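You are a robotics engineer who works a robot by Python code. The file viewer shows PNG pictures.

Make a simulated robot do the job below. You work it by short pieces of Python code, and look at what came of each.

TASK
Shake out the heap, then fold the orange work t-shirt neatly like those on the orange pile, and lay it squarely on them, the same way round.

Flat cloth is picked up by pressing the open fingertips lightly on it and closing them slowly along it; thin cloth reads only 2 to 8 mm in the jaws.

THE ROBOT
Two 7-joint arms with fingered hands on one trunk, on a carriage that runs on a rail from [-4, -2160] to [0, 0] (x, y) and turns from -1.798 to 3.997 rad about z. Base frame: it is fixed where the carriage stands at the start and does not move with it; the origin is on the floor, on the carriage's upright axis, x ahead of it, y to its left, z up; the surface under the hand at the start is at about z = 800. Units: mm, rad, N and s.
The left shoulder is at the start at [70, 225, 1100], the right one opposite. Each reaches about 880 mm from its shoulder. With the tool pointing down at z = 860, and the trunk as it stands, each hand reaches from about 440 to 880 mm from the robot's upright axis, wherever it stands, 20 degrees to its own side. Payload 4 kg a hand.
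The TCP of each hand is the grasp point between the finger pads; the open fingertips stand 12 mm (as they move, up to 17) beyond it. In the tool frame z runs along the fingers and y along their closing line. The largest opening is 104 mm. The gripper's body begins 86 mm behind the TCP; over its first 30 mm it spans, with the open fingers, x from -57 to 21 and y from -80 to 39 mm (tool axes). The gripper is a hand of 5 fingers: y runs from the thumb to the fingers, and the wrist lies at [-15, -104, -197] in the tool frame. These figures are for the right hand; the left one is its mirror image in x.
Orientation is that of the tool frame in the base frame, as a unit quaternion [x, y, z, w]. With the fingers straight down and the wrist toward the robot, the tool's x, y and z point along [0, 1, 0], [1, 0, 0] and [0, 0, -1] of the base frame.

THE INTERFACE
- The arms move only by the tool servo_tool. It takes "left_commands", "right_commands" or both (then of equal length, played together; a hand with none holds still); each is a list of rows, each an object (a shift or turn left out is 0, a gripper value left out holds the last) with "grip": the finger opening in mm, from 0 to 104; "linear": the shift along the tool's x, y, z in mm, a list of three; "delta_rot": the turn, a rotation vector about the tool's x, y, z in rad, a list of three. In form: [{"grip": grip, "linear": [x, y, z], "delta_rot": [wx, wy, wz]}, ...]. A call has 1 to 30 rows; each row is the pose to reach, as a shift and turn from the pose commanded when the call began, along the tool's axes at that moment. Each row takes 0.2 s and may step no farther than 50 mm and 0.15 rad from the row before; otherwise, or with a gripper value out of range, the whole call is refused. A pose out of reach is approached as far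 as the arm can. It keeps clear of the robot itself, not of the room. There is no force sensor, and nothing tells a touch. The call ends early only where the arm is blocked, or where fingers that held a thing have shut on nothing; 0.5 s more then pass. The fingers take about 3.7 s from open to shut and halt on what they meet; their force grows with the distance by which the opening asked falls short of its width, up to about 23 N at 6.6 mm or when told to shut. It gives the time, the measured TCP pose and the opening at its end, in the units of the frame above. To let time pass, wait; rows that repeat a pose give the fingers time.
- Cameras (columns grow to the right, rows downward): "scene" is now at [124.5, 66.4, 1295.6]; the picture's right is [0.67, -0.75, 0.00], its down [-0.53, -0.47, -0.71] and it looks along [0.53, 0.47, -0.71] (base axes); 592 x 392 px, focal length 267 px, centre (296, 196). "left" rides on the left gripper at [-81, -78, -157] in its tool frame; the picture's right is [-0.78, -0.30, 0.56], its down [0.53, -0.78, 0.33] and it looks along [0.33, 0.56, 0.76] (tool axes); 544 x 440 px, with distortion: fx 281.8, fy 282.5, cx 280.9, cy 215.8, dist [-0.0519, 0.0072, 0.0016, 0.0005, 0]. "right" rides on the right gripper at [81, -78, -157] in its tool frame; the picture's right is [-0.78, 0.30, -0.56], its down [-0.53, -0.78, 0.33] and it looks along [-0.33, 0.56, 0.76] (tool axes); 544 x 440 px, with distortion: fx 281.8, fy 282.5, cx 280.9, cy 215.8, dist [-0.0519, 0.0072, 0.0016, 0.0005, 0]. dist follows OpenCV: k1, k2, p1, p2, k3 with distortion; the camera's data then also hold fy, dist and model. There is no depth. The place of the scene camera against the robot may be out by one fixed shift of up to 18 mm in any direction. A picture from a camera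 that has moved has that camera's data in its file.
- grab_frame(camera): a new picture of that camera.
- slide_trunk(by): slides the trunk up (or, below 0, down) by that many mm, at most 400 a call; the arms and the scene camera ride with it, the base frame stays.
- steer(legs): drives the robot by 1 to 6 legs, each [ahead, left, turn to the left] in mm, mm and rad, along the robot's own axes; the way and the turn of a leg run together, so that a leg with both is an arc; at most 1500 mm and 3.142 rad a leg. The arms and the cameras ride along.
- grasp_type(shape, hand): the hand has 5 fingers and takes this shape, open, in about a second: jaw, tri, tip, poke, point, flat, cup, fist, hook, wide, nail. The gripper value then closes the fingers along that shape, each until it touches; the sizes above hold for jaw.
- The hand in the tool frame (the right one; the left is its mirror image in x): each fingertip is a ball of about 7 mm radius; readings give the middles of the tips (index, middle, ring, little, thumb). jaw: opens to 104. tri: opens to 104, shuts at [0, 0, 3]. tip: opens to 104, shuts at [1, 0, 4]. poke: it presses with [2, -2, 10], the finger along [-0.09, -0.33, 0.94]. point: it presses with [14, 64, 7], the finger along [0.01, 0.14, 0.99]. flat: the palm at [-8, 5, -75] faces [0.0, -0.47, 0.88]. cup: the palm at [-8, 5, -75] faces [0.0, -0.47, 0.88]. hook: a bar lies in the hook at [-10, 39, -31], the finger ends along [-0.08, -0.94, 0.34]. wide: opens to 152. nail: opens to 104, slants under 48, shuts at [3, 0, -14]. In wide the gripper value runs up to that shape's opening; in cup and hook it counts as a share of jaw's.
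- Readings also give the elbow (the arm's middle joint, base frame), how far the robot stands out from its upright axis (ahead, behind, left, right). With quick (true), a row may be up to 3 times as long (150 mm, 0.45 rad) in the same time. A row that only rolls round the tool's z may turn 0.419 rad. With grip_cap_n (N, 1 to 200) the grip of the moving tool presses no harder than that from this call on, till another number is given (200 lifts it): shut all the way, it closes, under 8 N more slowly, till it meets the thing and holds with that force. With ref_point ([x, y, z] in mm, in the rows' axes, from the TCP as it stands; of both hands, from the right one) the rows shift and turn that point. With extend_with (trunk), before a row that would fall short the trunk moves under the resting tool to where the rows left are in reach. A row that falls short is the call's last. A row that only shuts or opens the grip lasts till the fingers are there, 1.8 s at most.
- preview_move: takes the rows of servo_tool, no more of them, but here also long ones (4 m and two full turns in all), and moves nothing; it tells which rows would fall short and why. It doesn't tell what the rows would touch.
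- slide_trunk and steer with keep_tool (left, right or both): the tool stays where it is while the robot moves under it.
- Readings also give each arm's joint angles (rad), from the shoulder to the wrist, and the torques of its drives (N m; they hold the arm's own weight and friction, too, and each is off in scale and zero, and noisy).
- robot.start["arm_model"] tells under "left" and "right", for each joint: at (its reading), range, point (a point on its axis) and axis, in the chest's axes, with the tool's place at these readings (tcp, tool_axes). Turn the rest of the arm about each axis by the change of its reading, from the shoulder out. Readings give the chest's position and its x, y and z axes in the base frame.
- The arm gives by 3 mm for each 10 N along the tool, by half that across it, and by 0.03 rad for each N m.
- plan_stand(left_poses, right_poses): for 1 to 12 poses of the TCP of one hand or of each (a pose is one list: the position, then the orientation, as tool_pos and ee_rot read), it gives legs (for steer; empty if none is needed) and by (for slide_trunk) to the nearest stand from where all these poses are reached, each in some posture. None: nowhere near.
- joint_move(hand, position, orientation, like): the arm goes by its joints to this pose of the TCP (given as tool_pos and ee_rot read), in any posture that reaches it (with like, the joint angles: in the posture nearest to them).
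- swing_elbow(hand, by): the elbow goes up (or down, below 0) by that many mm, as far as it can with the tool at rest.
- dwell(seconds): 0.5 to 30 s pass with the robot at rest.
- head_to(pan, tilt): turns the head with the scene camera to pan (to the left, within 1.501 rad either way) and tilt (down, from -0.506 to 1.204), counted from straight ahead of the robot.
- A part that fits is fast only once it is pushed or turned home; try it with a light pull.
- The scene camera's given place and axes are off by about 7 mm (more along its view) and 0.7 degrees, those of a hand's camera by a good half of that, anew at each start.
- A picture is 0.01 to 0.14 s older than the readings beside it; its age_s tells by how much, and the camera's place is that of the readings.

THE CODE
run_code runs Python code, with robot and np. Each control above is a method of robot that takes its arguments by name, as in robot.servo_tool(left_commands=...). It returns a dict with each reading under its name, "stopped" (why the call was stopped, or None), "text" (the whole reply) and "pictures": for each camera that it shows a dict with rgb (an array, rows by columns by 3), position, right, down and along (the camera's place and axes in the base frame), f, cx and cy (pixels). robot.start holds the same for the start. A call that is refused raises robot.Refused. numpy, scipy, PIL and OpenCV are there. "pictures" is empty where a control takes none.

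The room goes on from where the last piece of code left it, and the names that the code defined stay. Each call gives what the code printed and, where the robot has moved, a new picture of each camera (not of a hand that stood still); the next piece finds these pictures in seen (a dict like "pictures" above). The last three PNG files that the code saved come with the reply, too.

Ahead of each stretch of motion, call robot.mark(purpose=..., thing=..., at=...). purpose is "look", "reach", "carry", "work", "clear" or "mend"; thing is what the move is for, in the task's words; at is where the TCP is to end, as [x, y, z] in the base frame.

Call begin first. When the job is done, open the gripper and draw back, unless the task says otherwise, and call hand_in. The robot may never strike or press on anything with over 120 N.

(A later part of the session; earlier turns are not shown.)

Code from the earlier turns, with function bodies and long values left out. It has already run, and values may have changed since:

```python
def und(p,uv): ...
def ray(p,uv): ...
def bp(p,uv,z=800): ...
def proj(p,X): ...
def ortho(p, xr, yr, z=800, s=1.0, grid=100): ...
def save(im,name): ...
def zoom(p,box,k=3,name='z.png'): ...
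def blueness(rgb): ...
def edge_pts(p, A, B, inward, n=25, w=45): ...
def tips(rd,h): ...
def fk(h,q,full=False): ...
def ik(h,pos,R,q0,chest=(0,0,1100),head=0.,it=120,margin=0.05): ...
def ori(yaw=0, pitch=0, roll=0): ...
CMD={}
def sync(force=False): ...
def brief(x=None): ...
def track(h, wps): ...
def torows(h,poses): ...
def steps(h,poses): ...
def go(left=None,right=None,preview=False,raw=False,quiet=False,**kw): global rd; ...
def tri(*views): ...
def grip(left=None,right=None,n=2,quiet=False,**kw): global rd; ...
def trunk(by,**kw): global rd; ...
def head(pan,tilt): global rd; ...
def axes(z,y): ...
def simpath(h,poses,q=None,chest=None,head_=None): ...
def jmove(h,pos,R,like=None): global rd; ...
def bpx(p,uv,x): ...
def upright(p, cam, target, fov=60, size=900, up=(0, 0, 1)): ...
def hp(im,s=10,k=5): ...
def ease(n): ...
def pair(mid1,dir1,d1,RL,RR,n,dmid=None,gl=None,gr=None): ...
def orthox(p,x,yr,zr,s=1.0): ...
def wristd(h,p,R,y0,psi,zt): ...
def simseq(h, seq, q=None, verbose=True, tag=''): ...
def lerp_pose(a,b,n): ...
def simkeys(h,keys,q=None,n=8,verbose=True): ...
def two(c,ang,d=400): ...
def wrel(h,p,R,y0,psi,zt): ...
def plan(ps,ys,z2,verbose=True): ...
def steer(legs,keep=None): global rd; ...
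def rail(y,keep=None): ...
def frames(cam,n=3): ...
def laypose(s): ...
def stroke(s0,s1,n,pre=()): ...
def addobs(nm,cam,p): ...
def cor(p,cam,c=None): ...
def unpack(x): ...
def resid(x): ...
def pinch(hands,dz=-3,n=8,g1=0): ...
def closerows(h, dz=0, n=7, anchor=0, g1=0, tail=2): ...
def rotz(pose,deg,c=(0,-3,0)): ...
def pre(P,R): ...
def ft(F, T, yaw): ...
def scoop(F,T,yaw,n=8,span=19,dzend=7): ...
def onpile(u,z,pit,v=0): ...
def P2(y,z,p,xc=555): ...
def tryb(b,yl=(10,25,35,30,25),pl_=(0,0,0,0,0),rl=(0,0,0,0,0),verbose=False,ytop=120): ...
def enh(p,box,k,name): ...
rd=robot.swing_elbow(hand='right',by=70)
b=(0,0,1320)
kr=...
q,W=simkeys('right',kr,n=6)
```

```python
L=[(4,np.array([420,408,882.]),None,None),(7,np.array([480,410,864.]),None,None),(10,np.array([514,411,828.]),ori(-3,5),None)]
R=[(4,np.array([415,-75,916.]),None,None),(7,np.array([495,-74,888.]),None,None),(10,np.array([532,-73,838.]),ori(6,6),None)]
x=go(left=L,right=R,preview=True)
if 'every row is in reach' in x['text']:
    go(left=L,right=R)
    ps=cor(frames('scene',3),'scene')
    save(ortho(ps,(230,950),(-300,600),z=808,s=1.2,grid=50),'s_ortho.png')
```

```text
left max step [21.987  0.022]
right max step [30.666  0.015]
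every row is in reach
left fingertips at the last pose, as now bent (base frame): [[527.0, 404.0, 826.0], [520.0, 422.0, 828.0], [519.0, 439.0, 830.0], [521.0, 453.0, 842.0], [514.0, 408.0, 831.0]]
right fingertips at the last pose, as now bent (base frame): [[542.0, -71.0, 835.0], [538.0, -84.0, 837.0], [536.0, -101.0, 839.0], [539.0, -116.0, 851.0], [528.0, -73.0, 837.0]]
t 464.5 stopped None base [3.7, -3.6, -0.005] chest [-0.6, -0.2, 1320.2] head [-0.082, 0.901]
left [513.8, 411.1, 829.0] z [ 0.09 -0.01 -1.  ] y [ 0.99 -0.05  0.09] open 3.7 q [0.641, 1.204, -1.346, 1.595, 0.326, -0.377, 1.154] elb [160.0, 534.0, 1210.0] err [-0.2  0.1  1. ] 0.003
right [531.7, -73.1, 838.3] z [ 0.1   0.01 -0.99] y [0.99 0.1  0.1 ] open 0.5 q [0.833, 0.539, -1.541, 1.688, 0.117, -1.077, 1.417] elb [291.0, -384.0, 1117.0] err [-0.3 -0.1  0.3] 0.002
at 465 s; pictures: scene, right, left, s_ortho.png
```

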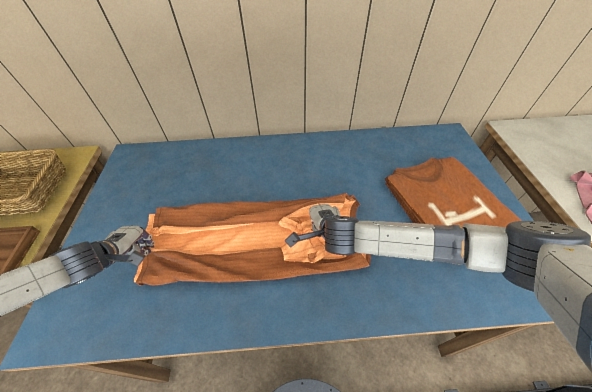

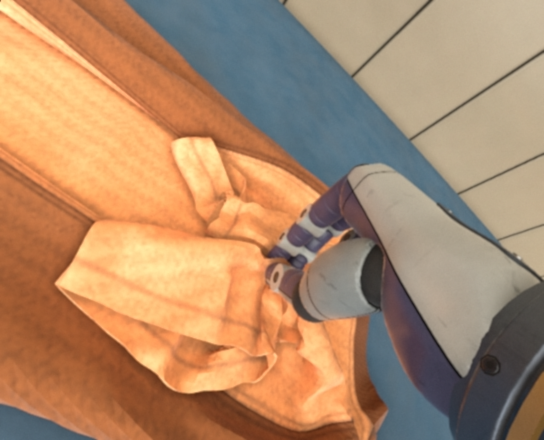

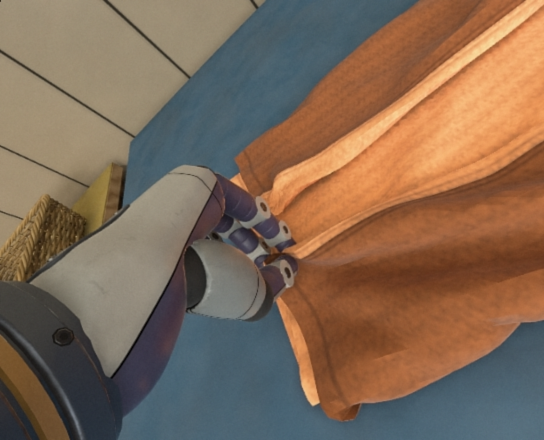

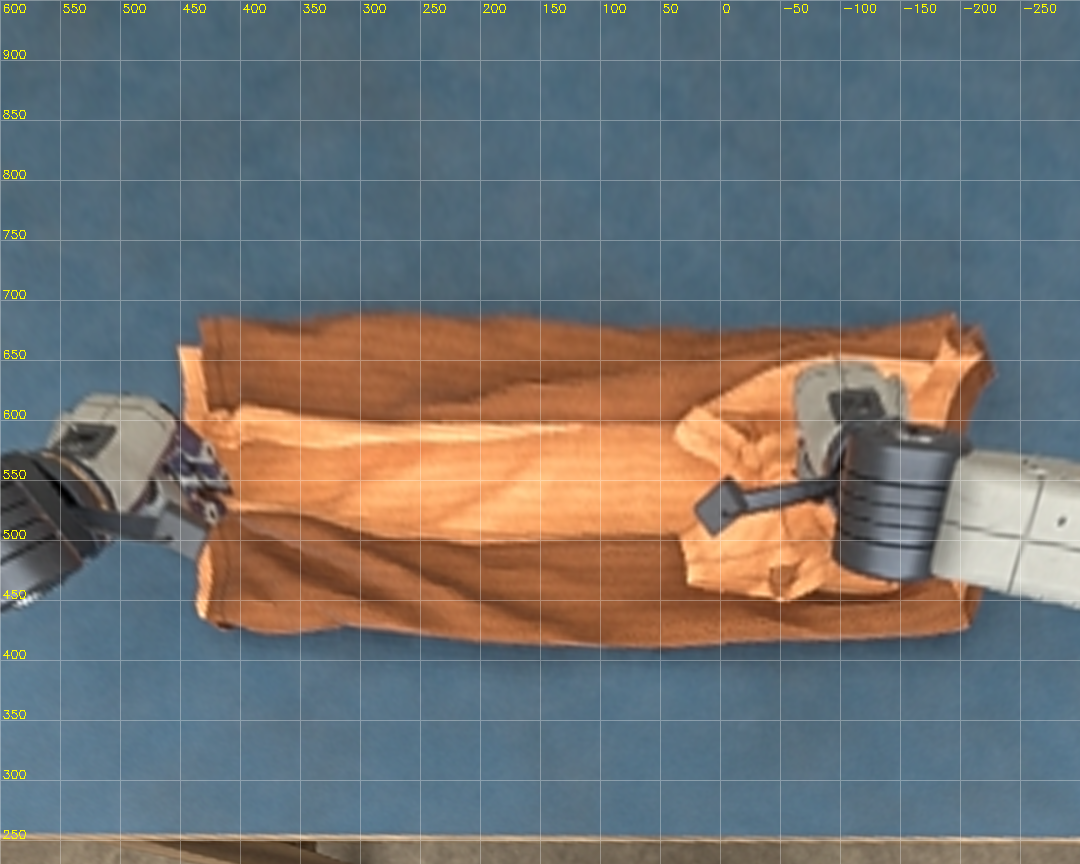

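```python
robot.mark(purpose='clear',thing='near side of the t-shirt',at=[545,-110,960])
go(left=[(1,np.array([512,412,826.]),None,12),(2,np.array([513,412,829.]),None,26),(4,np.array([518,414,866.]),None,34),(8,np.array([480,440,950.]),ori(10,2),46)],
   right=[(1,np.array([536,-73,836.]),None,12),(2,np.array([543,-73,839.]),None,26),(4,np.array([552,-75,876.]),None,34),(8,np.array([580,-170,965.]),ori(15,2),46)])
ps=cor(frames('scene',3),'scene'); pr=cor(frames('right',3),'right'); pl=cor(frames('left',3),'left')
save(ortho(ps,(330,780),(-280,500),z=810,s=1.5,grid=50),'s_ortho.png')
save(ortho(pr,(380,750),(-260,120),z=812,s=2.4,grid=50),'r_ortho.png')
save(ortho(pl,(380,750),(150,500),z=810,s=2.4,grid=50),'l_ortho.png')
```

```text
t 466.8 stopped None base [3.7, -3.6, -0.005] chest [-0.3, -0.2, 1319.9] head [-0.082, 0.901]
left [479.4, 440.3, 951.6] z [ 0.04  0.01 -1.  ] y [0.98 0.17 0.04] open 43.5 q [0.784, 1.487, -1.307, 1.951, 0.602, -0.684, 1.155] elb [110.0, 561.0, 1290.0] err [-0.6  0.3  1.6] 0.004
right [579.5, -169.9, 965.6] z [ 0.04  0.01 -1.  ] y [0.97 0.25 0.04] open 44.9 q [1.119, 0.838, -1.475, 1.817, 0.674, -0.942, 0.953] elb [286.0, -466.0, 1216.0] err [-0.5  0.1  0.6] 0.007
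at 467 s; pictures: scene, right, left, s_ortho.png, r_ortho.png, l_ortho.png
```

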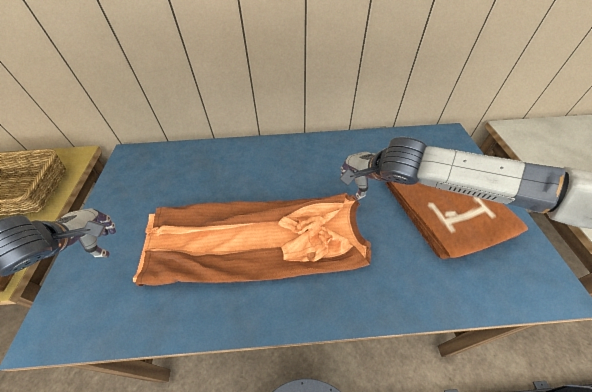

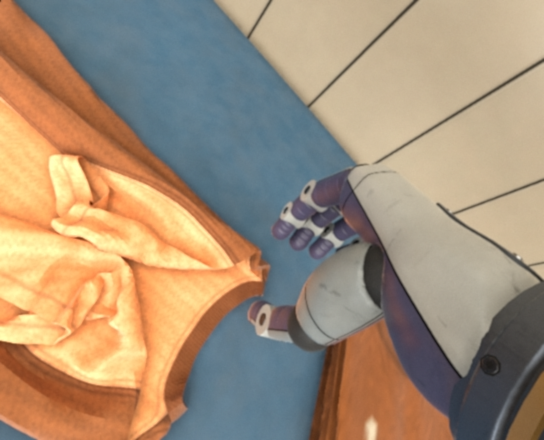

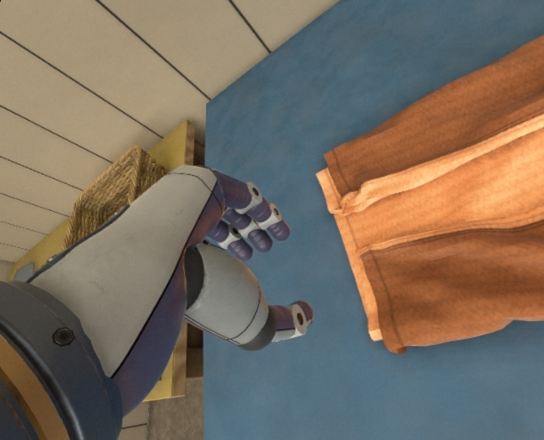

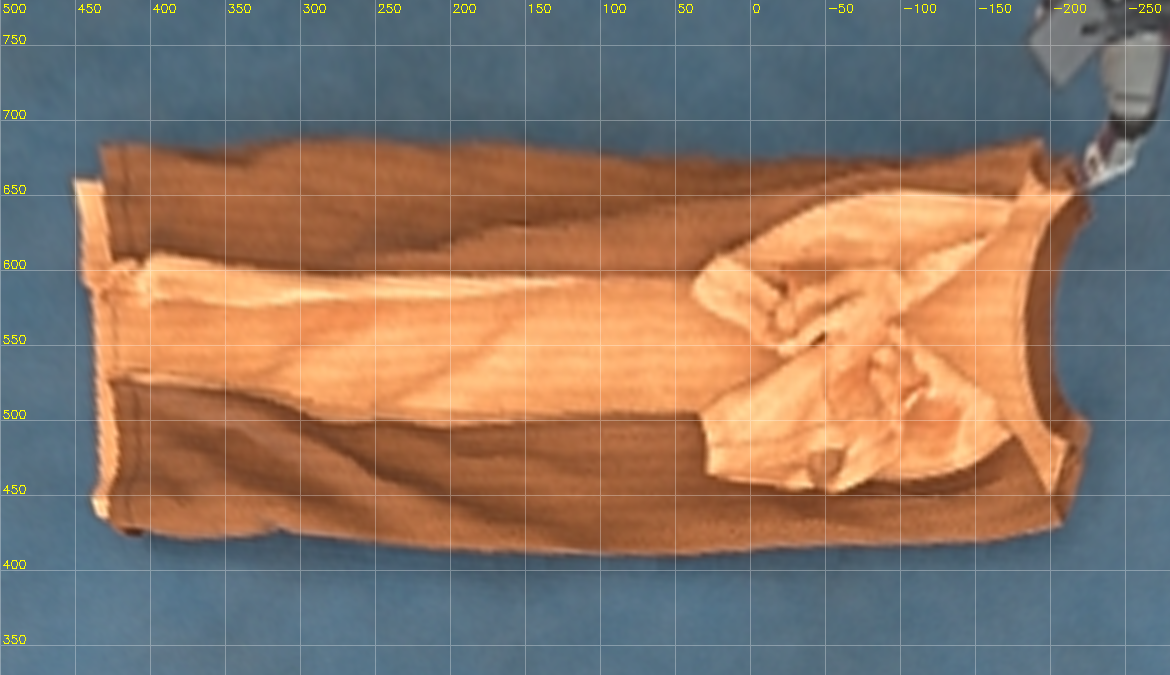

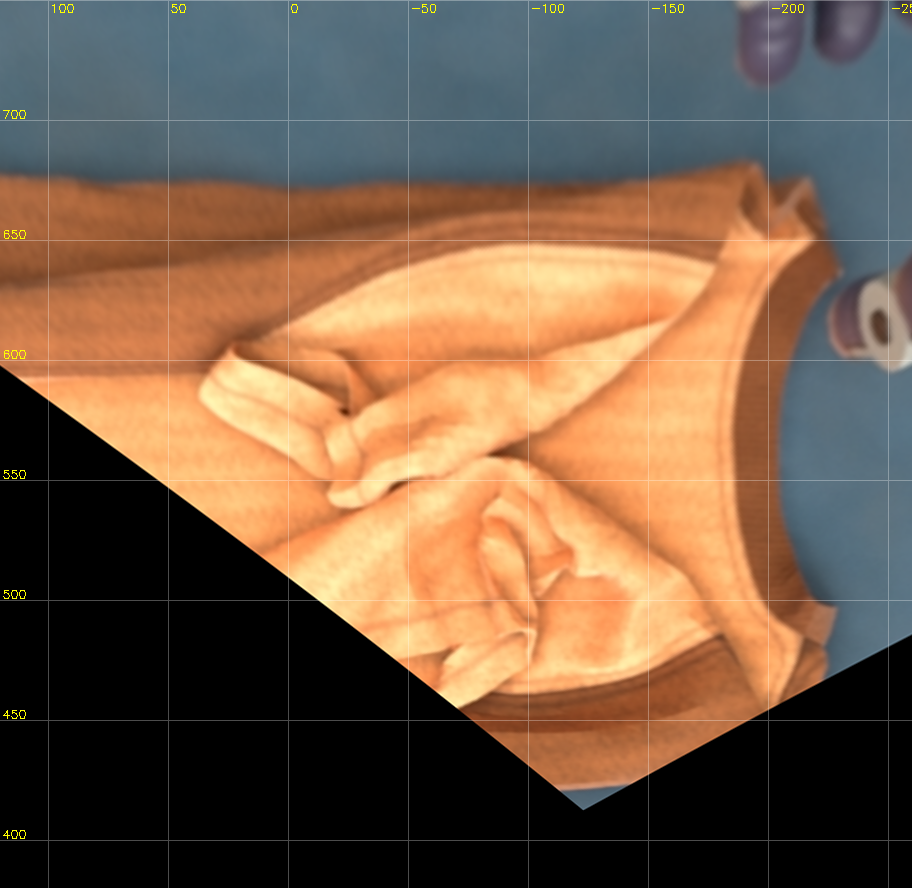

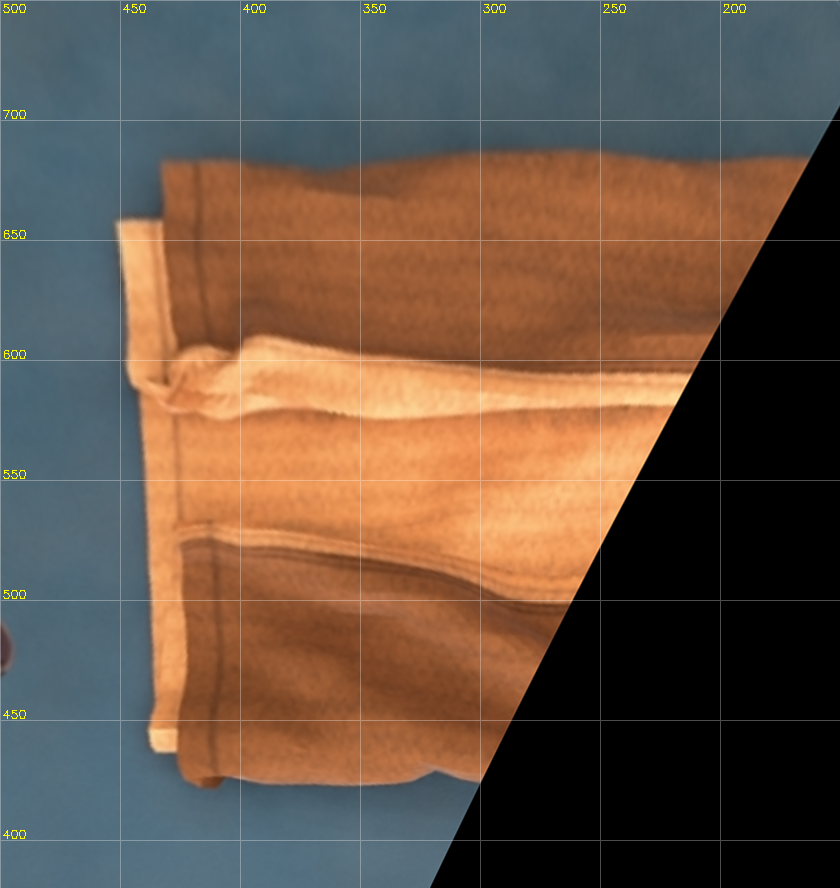

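```python
XL,XR=446,662
def hf(hd,zt,yk,verbose=False):
    out=[]
    for h,X,yw in(('left',XL,77),('right',XR,80)):
        b0=(0,0,1320); b=(0,hd,zt); bk=(yk,hd,zt)
        A=(np.array([X,420,910.]),ori(yw,-3))
        Ap=rotz((A[0]+[0,0,1320-zt],A[1]),-hd,c=(0,0,0))
        K=[(*CMD[h],b0),(*Ap,b0),(*A,b),(np.array([X,425,812.]),ori(yw,-3),b),(np.array([X,396,812.]),ori(yw,-3),b),(np.array([X,290,985.]),ori(yw,10),b),
           (np.array([X,-40,985.]),ori(yw,10),(-330,hd,zt)),(np.array([X,-40,985.]),ori(yw,10),bk),(np.array([X,-156,836.]),ori(yw+4,28),bk),(np.array([X,-190,862.]),ori(yw+4,22),bk),(np.array([X,-185,813.]),ori(yw+6,6),bk)]
        q=None;W=0;M=np.full(7,9.)
        for i in range(len(K)-1):
            if i in(1,5): continue
            q,w,mm=simseq(h,lerp_pose(K[i],K[i+1],6),q,verbose,str(i)); W=max(W,w); M=np.minimum(M,mm)
        out.append((float(round(W,1)),float(round(M.min(),2)),int(M.argmin())+1))
    return out
for hd in (43,47,51):
    for zt in (1200,1240):
        print(hd,zt,hf(hd,zt,-490))
```

```text
43 1200 [(0.5, 0.03, 6), (4.0, 0.09, 4)]
43 1240 [(0.5, 0.03, 6), (82.8, 0.03, 4)]
47 1200 [(0.7, 0.03, 6), (0.8, 0.46, 4)]
47 1240 [(0.6, 0.03, 6), (1.1, 0.09, 4)]
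51 1200 [(0.6, 0.03, 2), (0.8, 0.65, 4)]
51 1240 [(0.7, 0.03, 2), (0.7, 0.49, 4)]
at 467 s; pictures: none, as the robot has not moved
```

```python
print(hf(47,1200,-490,True))
```

```text
0 left worst 0.7 margins [1.8  0.42 1.3  0.47 2.31 0.23 1.41] q [ 1.16  0.02 -1.26  1.3   0.49 -1.78  1.59] elb [ 385.  213. 1191.]
2 left worst 0.5 margins [1.82 0.41 1.22 1.13 2.38 0.26 1.37] q [ 1.04  0.01 -1.34  1.16  0.41 -1.58  1.63] elb [  98.  409. 1033.]
3 left worst 0.0 margins [1.93 0.38 1.21 1.13 2.45 0.38 1.33] q [ 1.03 -0.02 -1.36  1.2   0.4  -1.63  1.67] elb [ 103.  400. 1028.]
4 left worst 0.3 margins [1.47 0.2  0.95 1.06 2.07 0.03 0.96] q [ 1.5  -0.21 -1.62  1.45  0.79 -1.97  2.04] elb [ 172.  384. 1175.]
6 left worst 0.0 margins [1.44 0.25 0.93 1.05 2.08 0.07 0.99] q [ 1.53  0.07 -1.64  1.4   0.75 -1.72  1.82] elb [ 112.  -33. 1185.]
7 left worst 0.1 margins [1.47 0.1  0.6  1.11 2.17 0.12 0.8 ] q [ 1.23 -0.3  -1.97  1.16  0.46 -1.89  2.2 ] elb [ 174. -149. 1086.]
8 left worst 0.1 margins [1.7  0.09 0.61 1.14 2.33 0.07 0.8 ] q [ 1.26 -0.31 -1.87  1.24  0.53 -1.93  2.18] elb [ 178. -149. 1098.]
9 left worst 0.4 margins [1.72 0.1  0.71 1.15 2.24 0.1  0.83] q [ 1.19 -0.23 -1.76  1.19  0.63 -1.75  2.13] elb [ 160. -130. 1076.]
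0 right worst 0.3 margins [1.6  0.84 1.07 0.75 1.31 1.09 2.22] q [ 1.37  0.44 -1.41  0.79  1.55 -0.92 -0.29] elb [ 381. -350. 1260.]
2 right worst 0.7 margins [1.62 0.69 1.16 0.46 1.25 1.11 2.49] q [ 1.23  0.29 -1.37  0.5   1.61 -0.8  -0.51] elb [ 483.   74. 1094.]
3 right worst 0.4 margins [1.74 0.72 1.16 0.51 1.26 1.21 2.51] q [ 1.21  0.43 -1.4   0.73  1.56 -0.78 -0.39] elb [ 507.   30. 1092.]
4 right worst 0.2 margins [1.64 0.97 1.15 0.9  1.32 1.23 2.71] q [ 1.33  1.01 -1.33  1.5   1.55 -0.78 -0.14] elb [ 547. -150. 1157.]
6 right worst 0.1 margins [1.56 0.91 1.22 0.91 1.33 1.21 2.77] q [ 1.41  0.51 -1.34  0.94  1.54 -0.8  -0.23] elb [ 528. -473. 1154.]
7 right worst 0.4 margins [1.63 1.   1.24 1.02 0.88 1.3  2.01] q [ 0.8   0.8  -1.    1.22  1.99 -0.39 -0.99] elb [ 509. -616. 1034.]
8 right worst 0.6 margins [1.97 1.23 1.41 1.16 0.9  1.58 2.06] q [ 0.92  0.94 -1.16  1.36  1.84 -0.42 -0.71] elb [ 525. -644. 1076.]
9 right worst 0.8 margins [1.9  1.2  1.25 1.13 1.06 1.37 2.34] q [ 1.06  0.8  -1.32  1.17  1.67 -0.63 -0.55] elb [ 532. -588. 1082.]
[(0.7, 0.03, 6), (0.8, 0.46, 4)]
at 467 s; pictures: none, as the robot has not moved
```

```python
robot.mark(purpose='reach',thing='hem corners of the folded strip',at=[446,425,812])
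psi0=np.degrees(rd['robot x, y, heading'][2]); hd=47
AL=rotz(([XL-4,410,1030],ori(77,-3,-4)),psi0-hd,c=(0,0,0)); AR=rotz(([XR+4,410,1030],ori(80,-3,3)),psi0-hd,c=(0,0,0))
print(AL[0],AR[0])
L=[(14,*AL,50)]; R=[(10,*AR,50)]
x=go(left=L,right=R,preview=True)
if 'every row is in reach' in x['text']:
    go(left=L,right=R,quiet=True)
    steer([[0,0,np.radians(hd-psi0)]])
    trunk(-120)
    head(-0.35,0.85)
    pl=cor(frames('left',3),'left'); pr=cor(frames('right',3),'right')
    save(ortho(pl,(380,720),(300,500),z=808,s=3,grid=20),'l_ortho.png')
    save(ortho(pr,(380,720),(300,500),z=808,s=3,grid=20),'r_ortho.png')
```

```text
[ 601.0726  -46.6449 1030.    ] [ 753.0192 -211.23   1030.    ]
left max step [46.933  0.033]
right max step [24.391  0.042]
every row is in reach
left fingertips at the last pose, as now bent (base frame): [[630.0, -37.0, 1026.0], [622.0, -22.0, 1025.0], [613.0, -7.0, 1028.0], [608.0, 8.0, 1039.0], [575.0, -61.0, 1030.0]]
right fingertips at the last pose, as now bent (base frame): [[774.0, -190.0, 1026.0], [783.0, -204.0, 1025.0], [793.0, -218.0, 1028.0], [803.0, -230.0, 1039.0], [726.0, -228.0, 1030.0]]
t 472.9 stopped None base [0.4, -0.4, 0.822] chest [0.2, -0.8, 1320.3] head [-0.082, 0.901]
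left [441.2, 410.0, 1030.5] z [ 0.05 -0.07 -1.  ] y [ 0.22  0.97 -0.05] open 48.8 q [1.15, 0.063, -1.276, 1.398, 0.501, -1.758, 1.672] elb [94.0, 435.0, 1187.0] err [0. 0. 0.] 0.0
right [665.1, 410.2, 1030.6] z [-0.06 -0.04 -1.  ] y [ 0.17  0.98 -0.05] open 49.9 q [1.351, 0.45, -1.356, 0.766, 1.588, -0.956, -0.339] elb [518.0, 35.0, 1256.0] err [0. 0. 0.] 0.0
t 475.0 stopped None base [0.5, -0.3, 0.822] chest [-0.7, -0.4, 1201.3] head [-0.082, 0.901]
left [440.3, 410.7, 911.6] z [ 0.06 -0.07 -1.  ] y [ 0.22  0.97 -0.05] open 48.8 q [1.15, 0.063, -1.274, 1.398, 0.497, -1.759, 1.67] elb [94.0, 435.0, 1067.0] err [0. 0. 0.] 0.0
right [663.9, 410.8, 911.6] z [-0.06 -0.04 -1.  ] y [ 0.17  0.98 -0.05] open 49.9 q [1.351, 0.452, -1.358, 0.768, 1.588, -0.955, -0.337] elb [518.0, 34.0, 1137.0] err [0. 0. 0.] 0.0
at 476 s; pictures: scene, right, left, l_ortho.png, r_ortho.png
```

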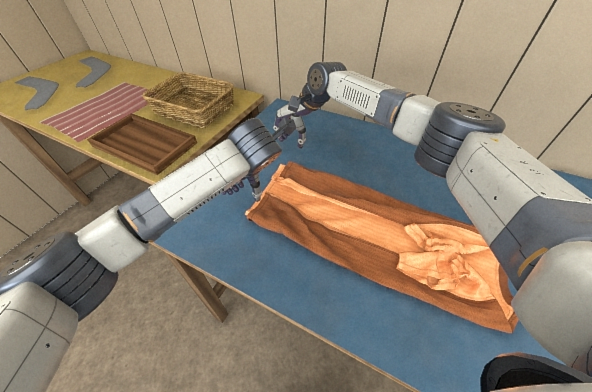

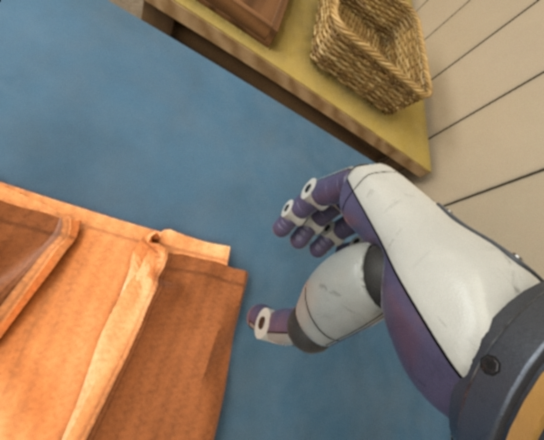

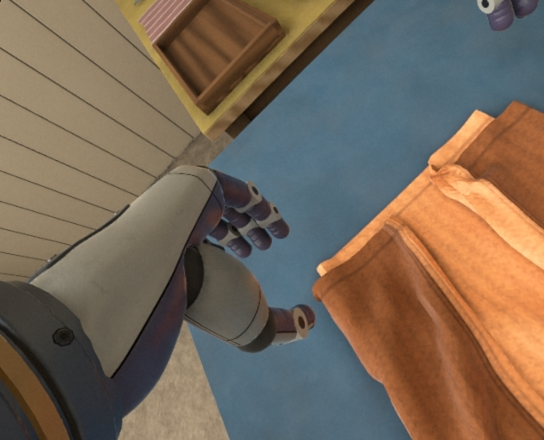

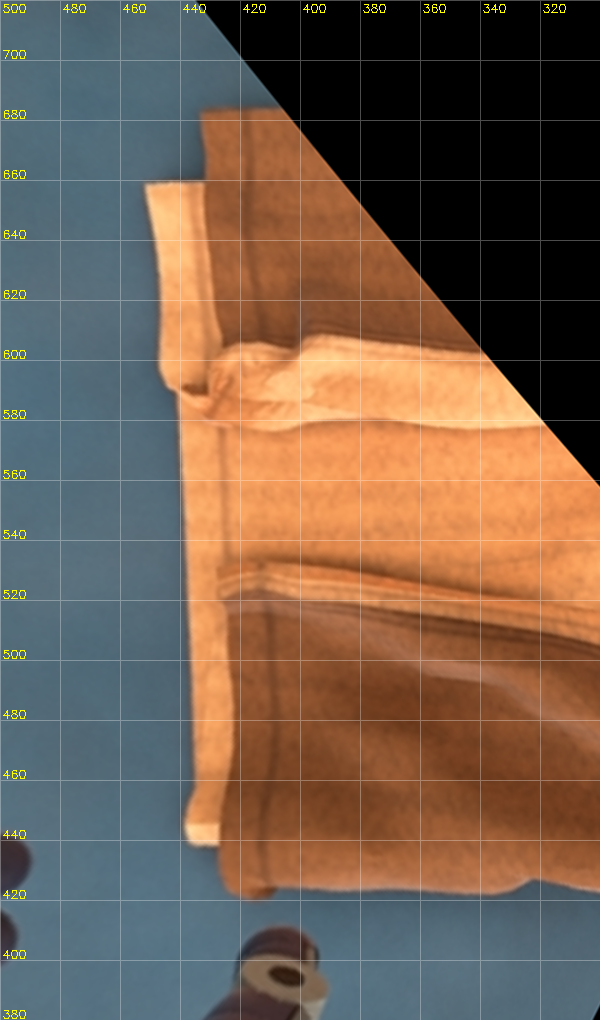

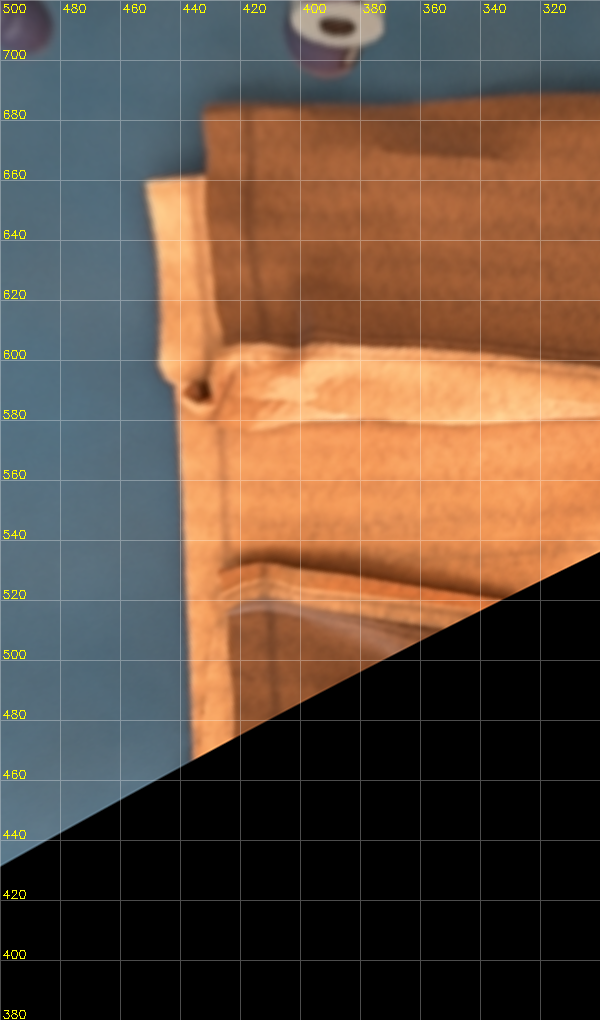

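```python
RLh=ori(79,-3,-4); RRh=ori(83,-3,4)
pl_=np.array([457,419,814.]); pr_=np.array([656,427,814.])
def camd(pl_,RL,pr_,RR): return np.linalg.norm(pl_+RL.apply([-81,-78,-157])-pr_-RR.apply([81,-78,-157]))
print(camd(pl_,RLh,pr_,RRh), camd(np.array([466,397,813.]),ori(80,-3),np.array([688,384,813.]),ori(76,-3)))
L=[(3,pl_+[0,0,40],RLh,56),(6,pl_,None,56)]; R=[(3,pr_+[0,0,40],RRh,58),(6,pr_,None,58)]
x=go(left=L,right=R,preview=True)
if 'every row is in reach' in x['text']:
    go(left=L,right=R,quiet=True)
    go(left=closerows('left',-3.5,n=9,anchor=-1),right=closerows('right',-3.5,n=9,anchor=-1),raw=True)
    print(rd['left_fingertips'],rd['right_fingertips'])
```

```text
72.0199555062403 62.74146472972992
left max step [23.575  0.013]
right max step [23.489  0.022]
every row is in reach
left fingertips at the last pose, as now bent (base frame): [[470.0, 449.0, 808.0], [453.0, 452.0, 807.0], [436.0, 456.0, 810.0], [421.0, 461.0, 821.0], [451.0, 386.0, 812.0]]
right fingertips at the last pose, as now bent (base frame): [[654.0, 459.0, 808.0], [671.0, 457.0, 807.0], [688.0, 455.0, 810.0], [704.0, 456.0, 820.0], [653.0, 393.0, 812.0]]
t 480.8 stopped None base [0.5, -0.3, 0.822] chest [-1.6, -0.8, 1200.8] head [-0.349, 0.852]
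left [452.3, 393.6, 812.9] z [ 0.06 -0.06 -1.  ] y [ 0.19  0.98 -0.05] open 9.9 q [1.019, -0.019, -1.358, 1.21, 0.38, -1.593, 1.745] elb [100.0, 400.0, 1026.0] err [0.3 0.1 2.4] 0.005
right [652.9, 400.2, 812.5] z [-0.07 -0.04 -1.  ] y [ 0.12  0.99 -0.05] open 9.4 q [1.182, 0.386, -1.272, 0.628, 1.607, -0.859, -0.548] elb [497.0, 43.0, 1084.0] err [ 0.2 -0.   2. ] 0.005
[[-6.8, 14.3, 4.2], [12.2, 11.5, 4.6], [28.5, 7.4, 0.1], [42.6, 9.5, -12.5], [-2.9, -0.8, -1.1]] [[6.5, 14.3, 3.8], [-10.8, 10.0, 2.0], [-28.1, 7.6, 0.0], [-43.6, 9.0, -11.2], [1.5, -0.6, -0.9]]
at 481 s; pictures: scene, right, left
```

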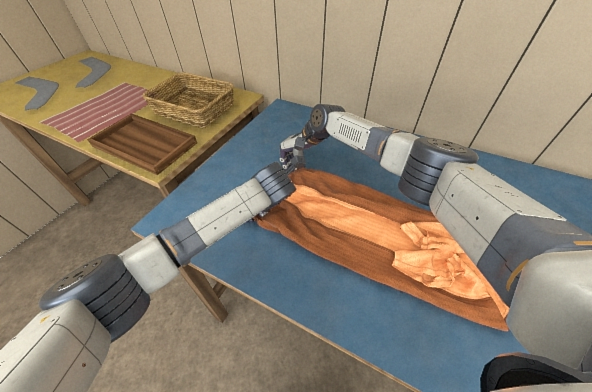

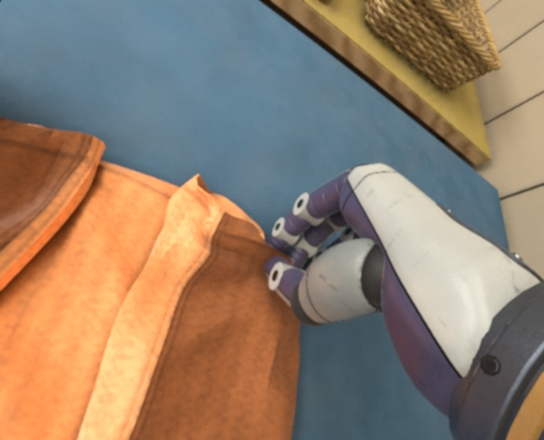

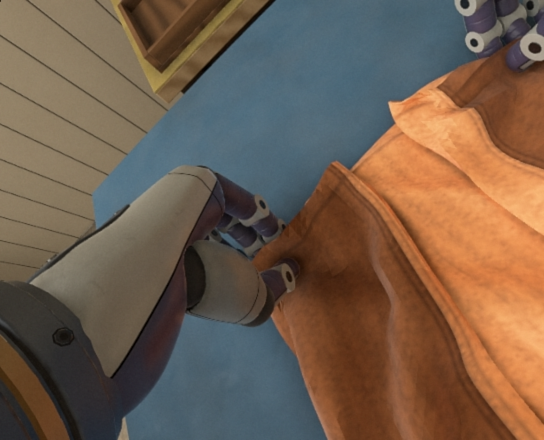

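```python
robot.mark(purpose='work',thing='t-shirt folded in half, hem onto the shoulders',at=[450,-156,838])
L=[(3,np.array([451,372,865.]),None,None),(9,np.array([450,290,985.]),ori(74,0,-8),None)]
R=[(3,np.array([652,378,865.]),None,None),(9,np.array([652,296,985.]),ori(82,2,5),None)]
x=go(left=L,right=R,preview=True)
if 'every row is in reach' in x['text']:
    go(left=L,right=R); print(rd['left_fingertips'],rd['right_fingertips'])
```

```text
left max step [28.954  0.026]
right max step [28.944  0.019]
every row is in reach
left fingertips at the last pose, as now bent (base frame): [[462.0, 301.0, 981.0], [443.0, 305.0, 979.0], [426.0, 304.0, 980.0], [410.0, 311.0, 991.0], [453.0, 288.0, 986.0]]
right fingertips at the last pose, as now bent (base frame): [[647.0, 311.0, 982.0], [665.0, 304.0, 981.0], [681.0, 299.0, 982.0], [697.0, 298.0, 993.0], [651.0, 295.0, 986.0]]
t 483.8 stopped None base [0.5, -0.3, 0.822] chest [-0.2, -0.0, 1204.8] head [-0.349, 0.852]
left [450.2, 290.1, 984.5] z [ 0.13 -0.04 -0.99] y [ 0.28  0.96 -0.  ] open 6.4 q [1.504, -0.077, -1.585, 1.553, 0.878, -1.772, 2.084] elb [145.0, 420.0, 1182.0] err [ 0.2  0.1 -0.5] 0.003
right [652.8, 296.4, 984.0] z [-0.08  0.04 -1.  ] y [0.14 0.99 0.03] open 3.9 q [1.339, 0.906, -1.288, 1.358, 1.628, -0.986, -0.209] elb [549.0, -115.0, 1158.0] err [ 0.8  0.4 -1. ] 0.005
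[[-5.9, 12.9, 4.8], [10.1, 10.4, 3.7], [27.9, 4.6, 0.6], [42.0, 7.0, -12.7], [-3.1, -1.6, 0.3]] [[7.1, 15.2, 4.4], [-10.6, 9.0, 3.2], [-27.8, 3.3, 0.1], [-44.0, 5.6, -11.4], [1.2, 0.8, -0.4]]
at 484 s; pictures: scene, right, left
```

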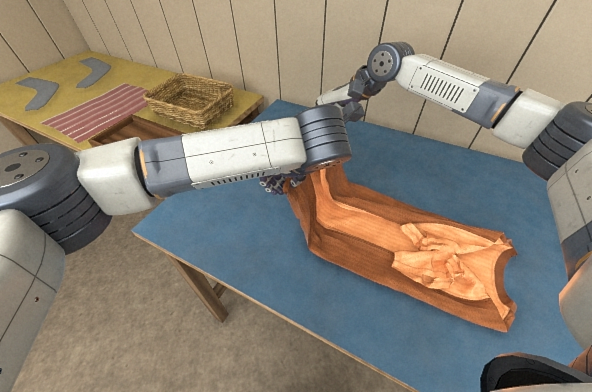

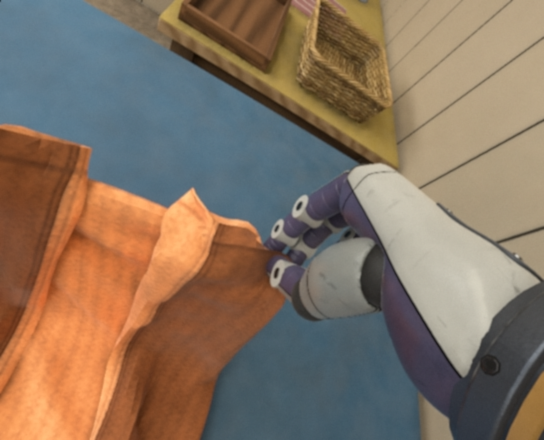

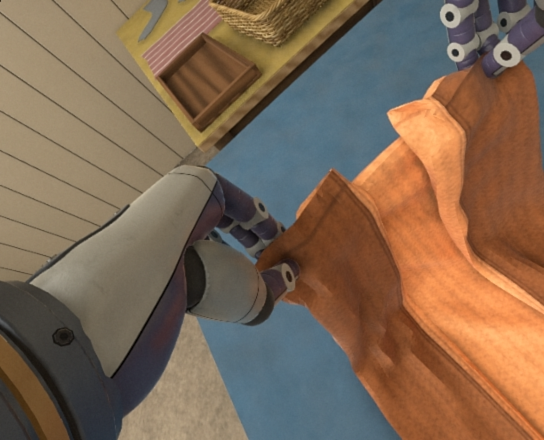

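```python
rail(-330)
ps=cor(frames('scene',3),'scene')
save(ortho(ps,(330,780),(-280,300),z=810,s=1.5,grid=50),'s_ortho.png')
```

```text
t 486.8 stopped None base [0.7, -330.7, 0.821] chest [-0.5, -331.1, 1204.8] head [-0.349, 0.852]
left [450.7, -41.3, 984.8] z [ 0.13 -0.04 -0.99] y [ 0.28  0.96 -0.  ] open 6.4 q [1.504, -0.08, -1.583, 1.55, 0.88, -1.772, 2.082] elb [146.0, 87.0, 1182.0] err [0. 0. 0.] 0.0
right [652.5, -34.7, 983.8] z [-0.08  0.04 -1.  ] y [0.14 0.99 0.03] open 3.9 q [1.339, 0.906, -1.288, 1.358, 1.628, -0.986, -0.209] elb [549.0, -446.0, 1158.0] err [0. 0. 0.] 0.0
at 487 s; pictures: scene, right, left, s_ortho.png
```

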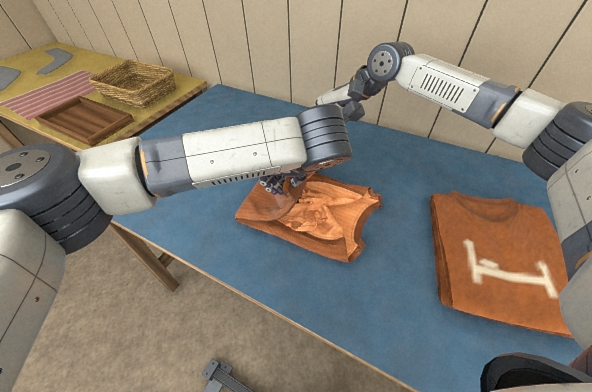

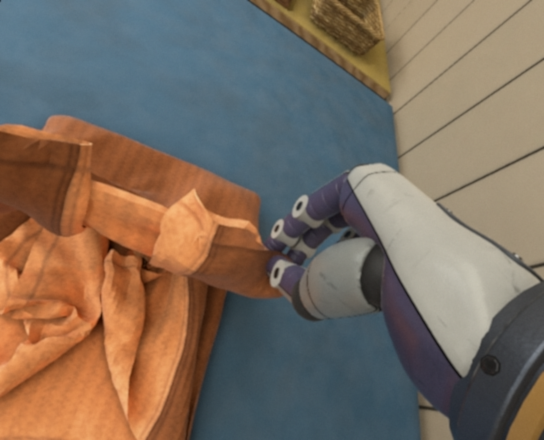

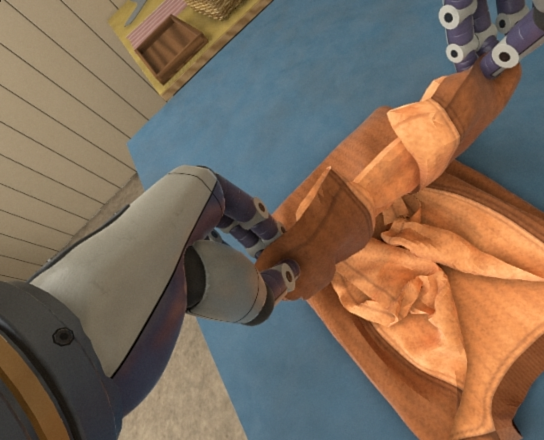

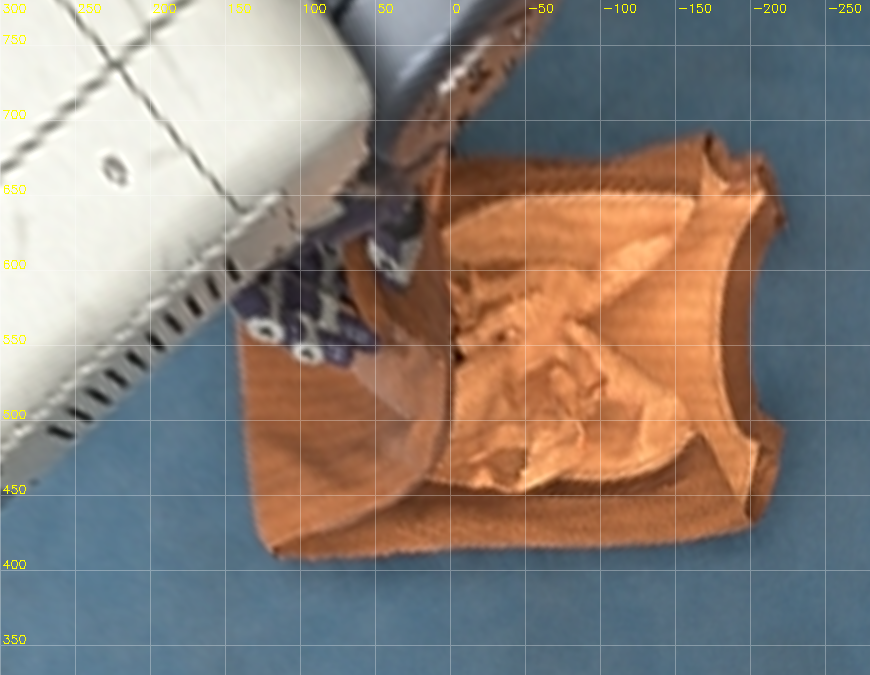

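```python
rail(-490,keep='both')
L=[(5,np.array([451,-118,915.]),ori(77,14,-8),None),(10,np.array([452,-164,840.]),ori(80,28,-6),None)]
R=[(5,np.array([652,-112,915.]),ori(83,15,5),None),(10,np.array([653,-157,840.]),ori(85,28,4),None)]
x=go(left=L,right=R,preview=True)
print(min(camd(a[0],a[1],b[0],b[1]) for a,b in zip(track('left',L),track('right',R))))
if 'every row is in reach' in x['text']:
    go(left=L,right=R)
    ps=cor(frames('scene',3),'scene'); pl=cor(frames('left',3),'left'); pr=cor(frames('right',3),'right')
    save(ortho(ps,(330,780),(-280,200),z=815,s=1.8,grid=50),'s_ortho.png')
```

```text
t 490.8 stopped None base [3.7, -489.4, 0.823] chest [-0.6, -491.7, 1206.0] head [-0.349, 0.852]
left [450.9, -42.6, 984.8] z [ 0.13 -0.04 -0.99] y [ 0.28  0.96 -0.  ] open 6.4 q [1.508, 0.173, -1.567, 1.433, 0.853, -1.541, 1.791] elb [83.0, -13.0, 1185.0] err [0. 0. 0.] 0.0
right [652.5, -35.9, 983.9] z [-0.08  0.04 -1.  ] y [0.14 0.99 0.03] open 3.9 q [1.426, 0.356, -1.255, 0.656, 1.604, -1.014, -0.391] elb [505.0, -425.0, 1165.0] err [0. 0. 0.] 0.0
left max step [24.383  0.061]
right max step [24.354  0.055]
every row is in reach
left fingertips at the last pose, as now bent (base frame): [[460.0, -151.0, 842.0], [444.0, -150.0, 840.0], [425.0, -153.0, 840.0], [409.0, -154.0, 851.0], [454.0, -166.0, 839.0]]
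right fingertips at the last pose, as now bent (base frame): [[646.0, -142.0, 843.0], [663.0, -148.0, 842.0], [681.0, -155.0, 841.0], [696.0, -160.0, 851.0], [652.0, -157.0, 842.0]]
84.39032399299913
t 493.1 stopped None base [3.7, -489.5, 0.823] chest [-1.1, -492.0, 1206.7] head [-0.349, 0.852]
left [451.9, -163.6, 839.8] z [ 0.18  0.44 -0.88] y [0.15 0.87 0.47] open 6.2 q [1.063, -0.223, -1.778, 1.23, 0.11, -1.883, 2.1] elb [144.0, -144.0, 1044.0] err [-0.1  0.4 -0.2] 0.005
right [652.7, -157.4, 840.7] z [-0.03  0.47 -0.88] y [0.07 0.88 0.47] open 3.9 q [0.745, 0.756, -0.864, 1.164, 1.995, -0.539, -1.045] elb [499.0, -610.0, 1026.0] err [-0.3 -0.4  0.7] 0.005
at 493 s; pictures: scene, right, left, s_ortho.png
```

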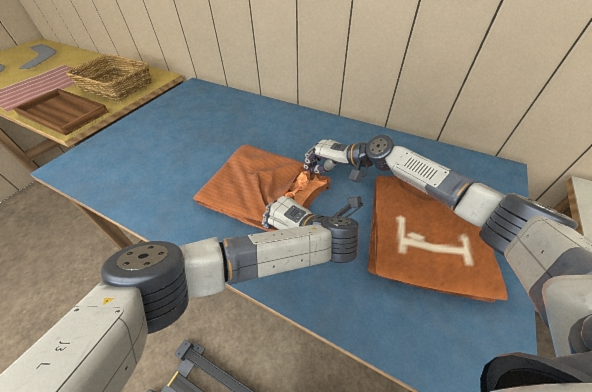

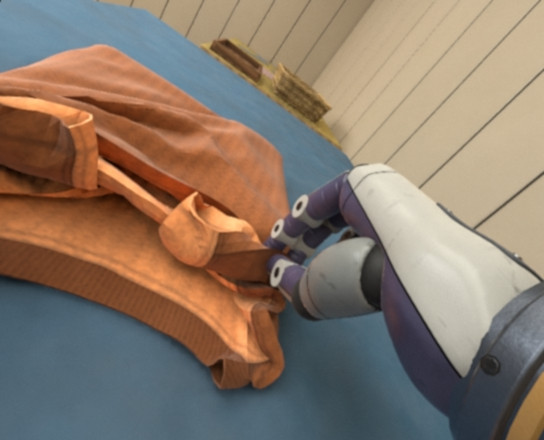

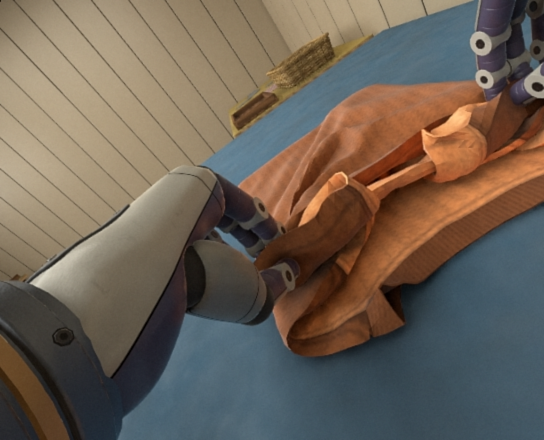

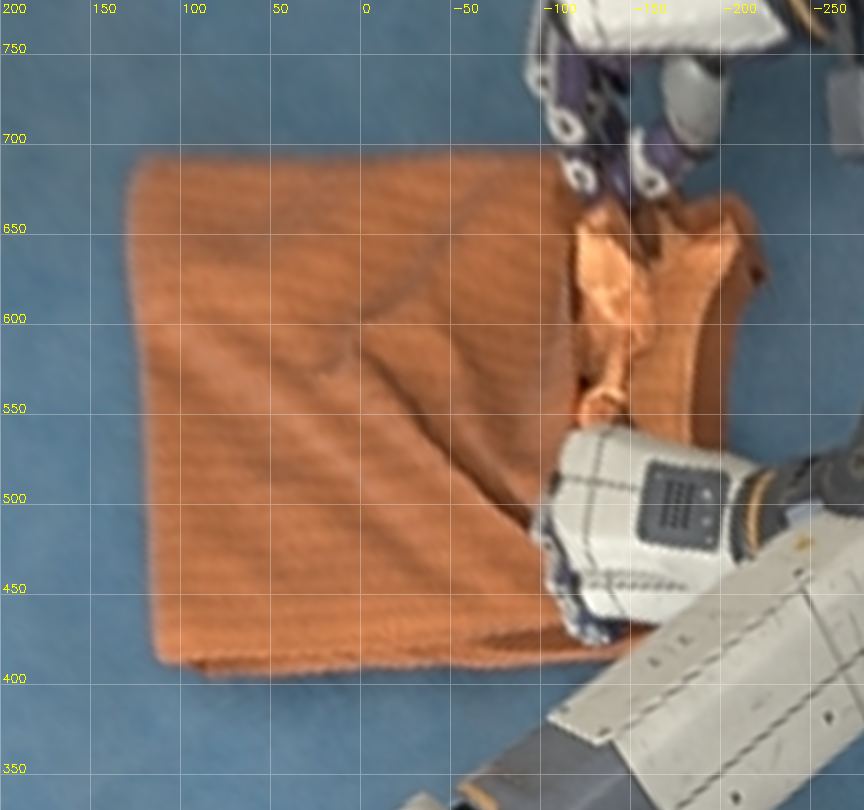

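```python
zoom(pr,(0,30,320,400),3,'r_zoom.png')
zoom(pl,(230,50,544,370),3,'l_zoom.png')
zoom(ps,(185,130,365,245),6,'s_zoom.png')
```

```text
at 493 s; pictures: r_zoom.png, l_zoom.png, s_zoom.png
```

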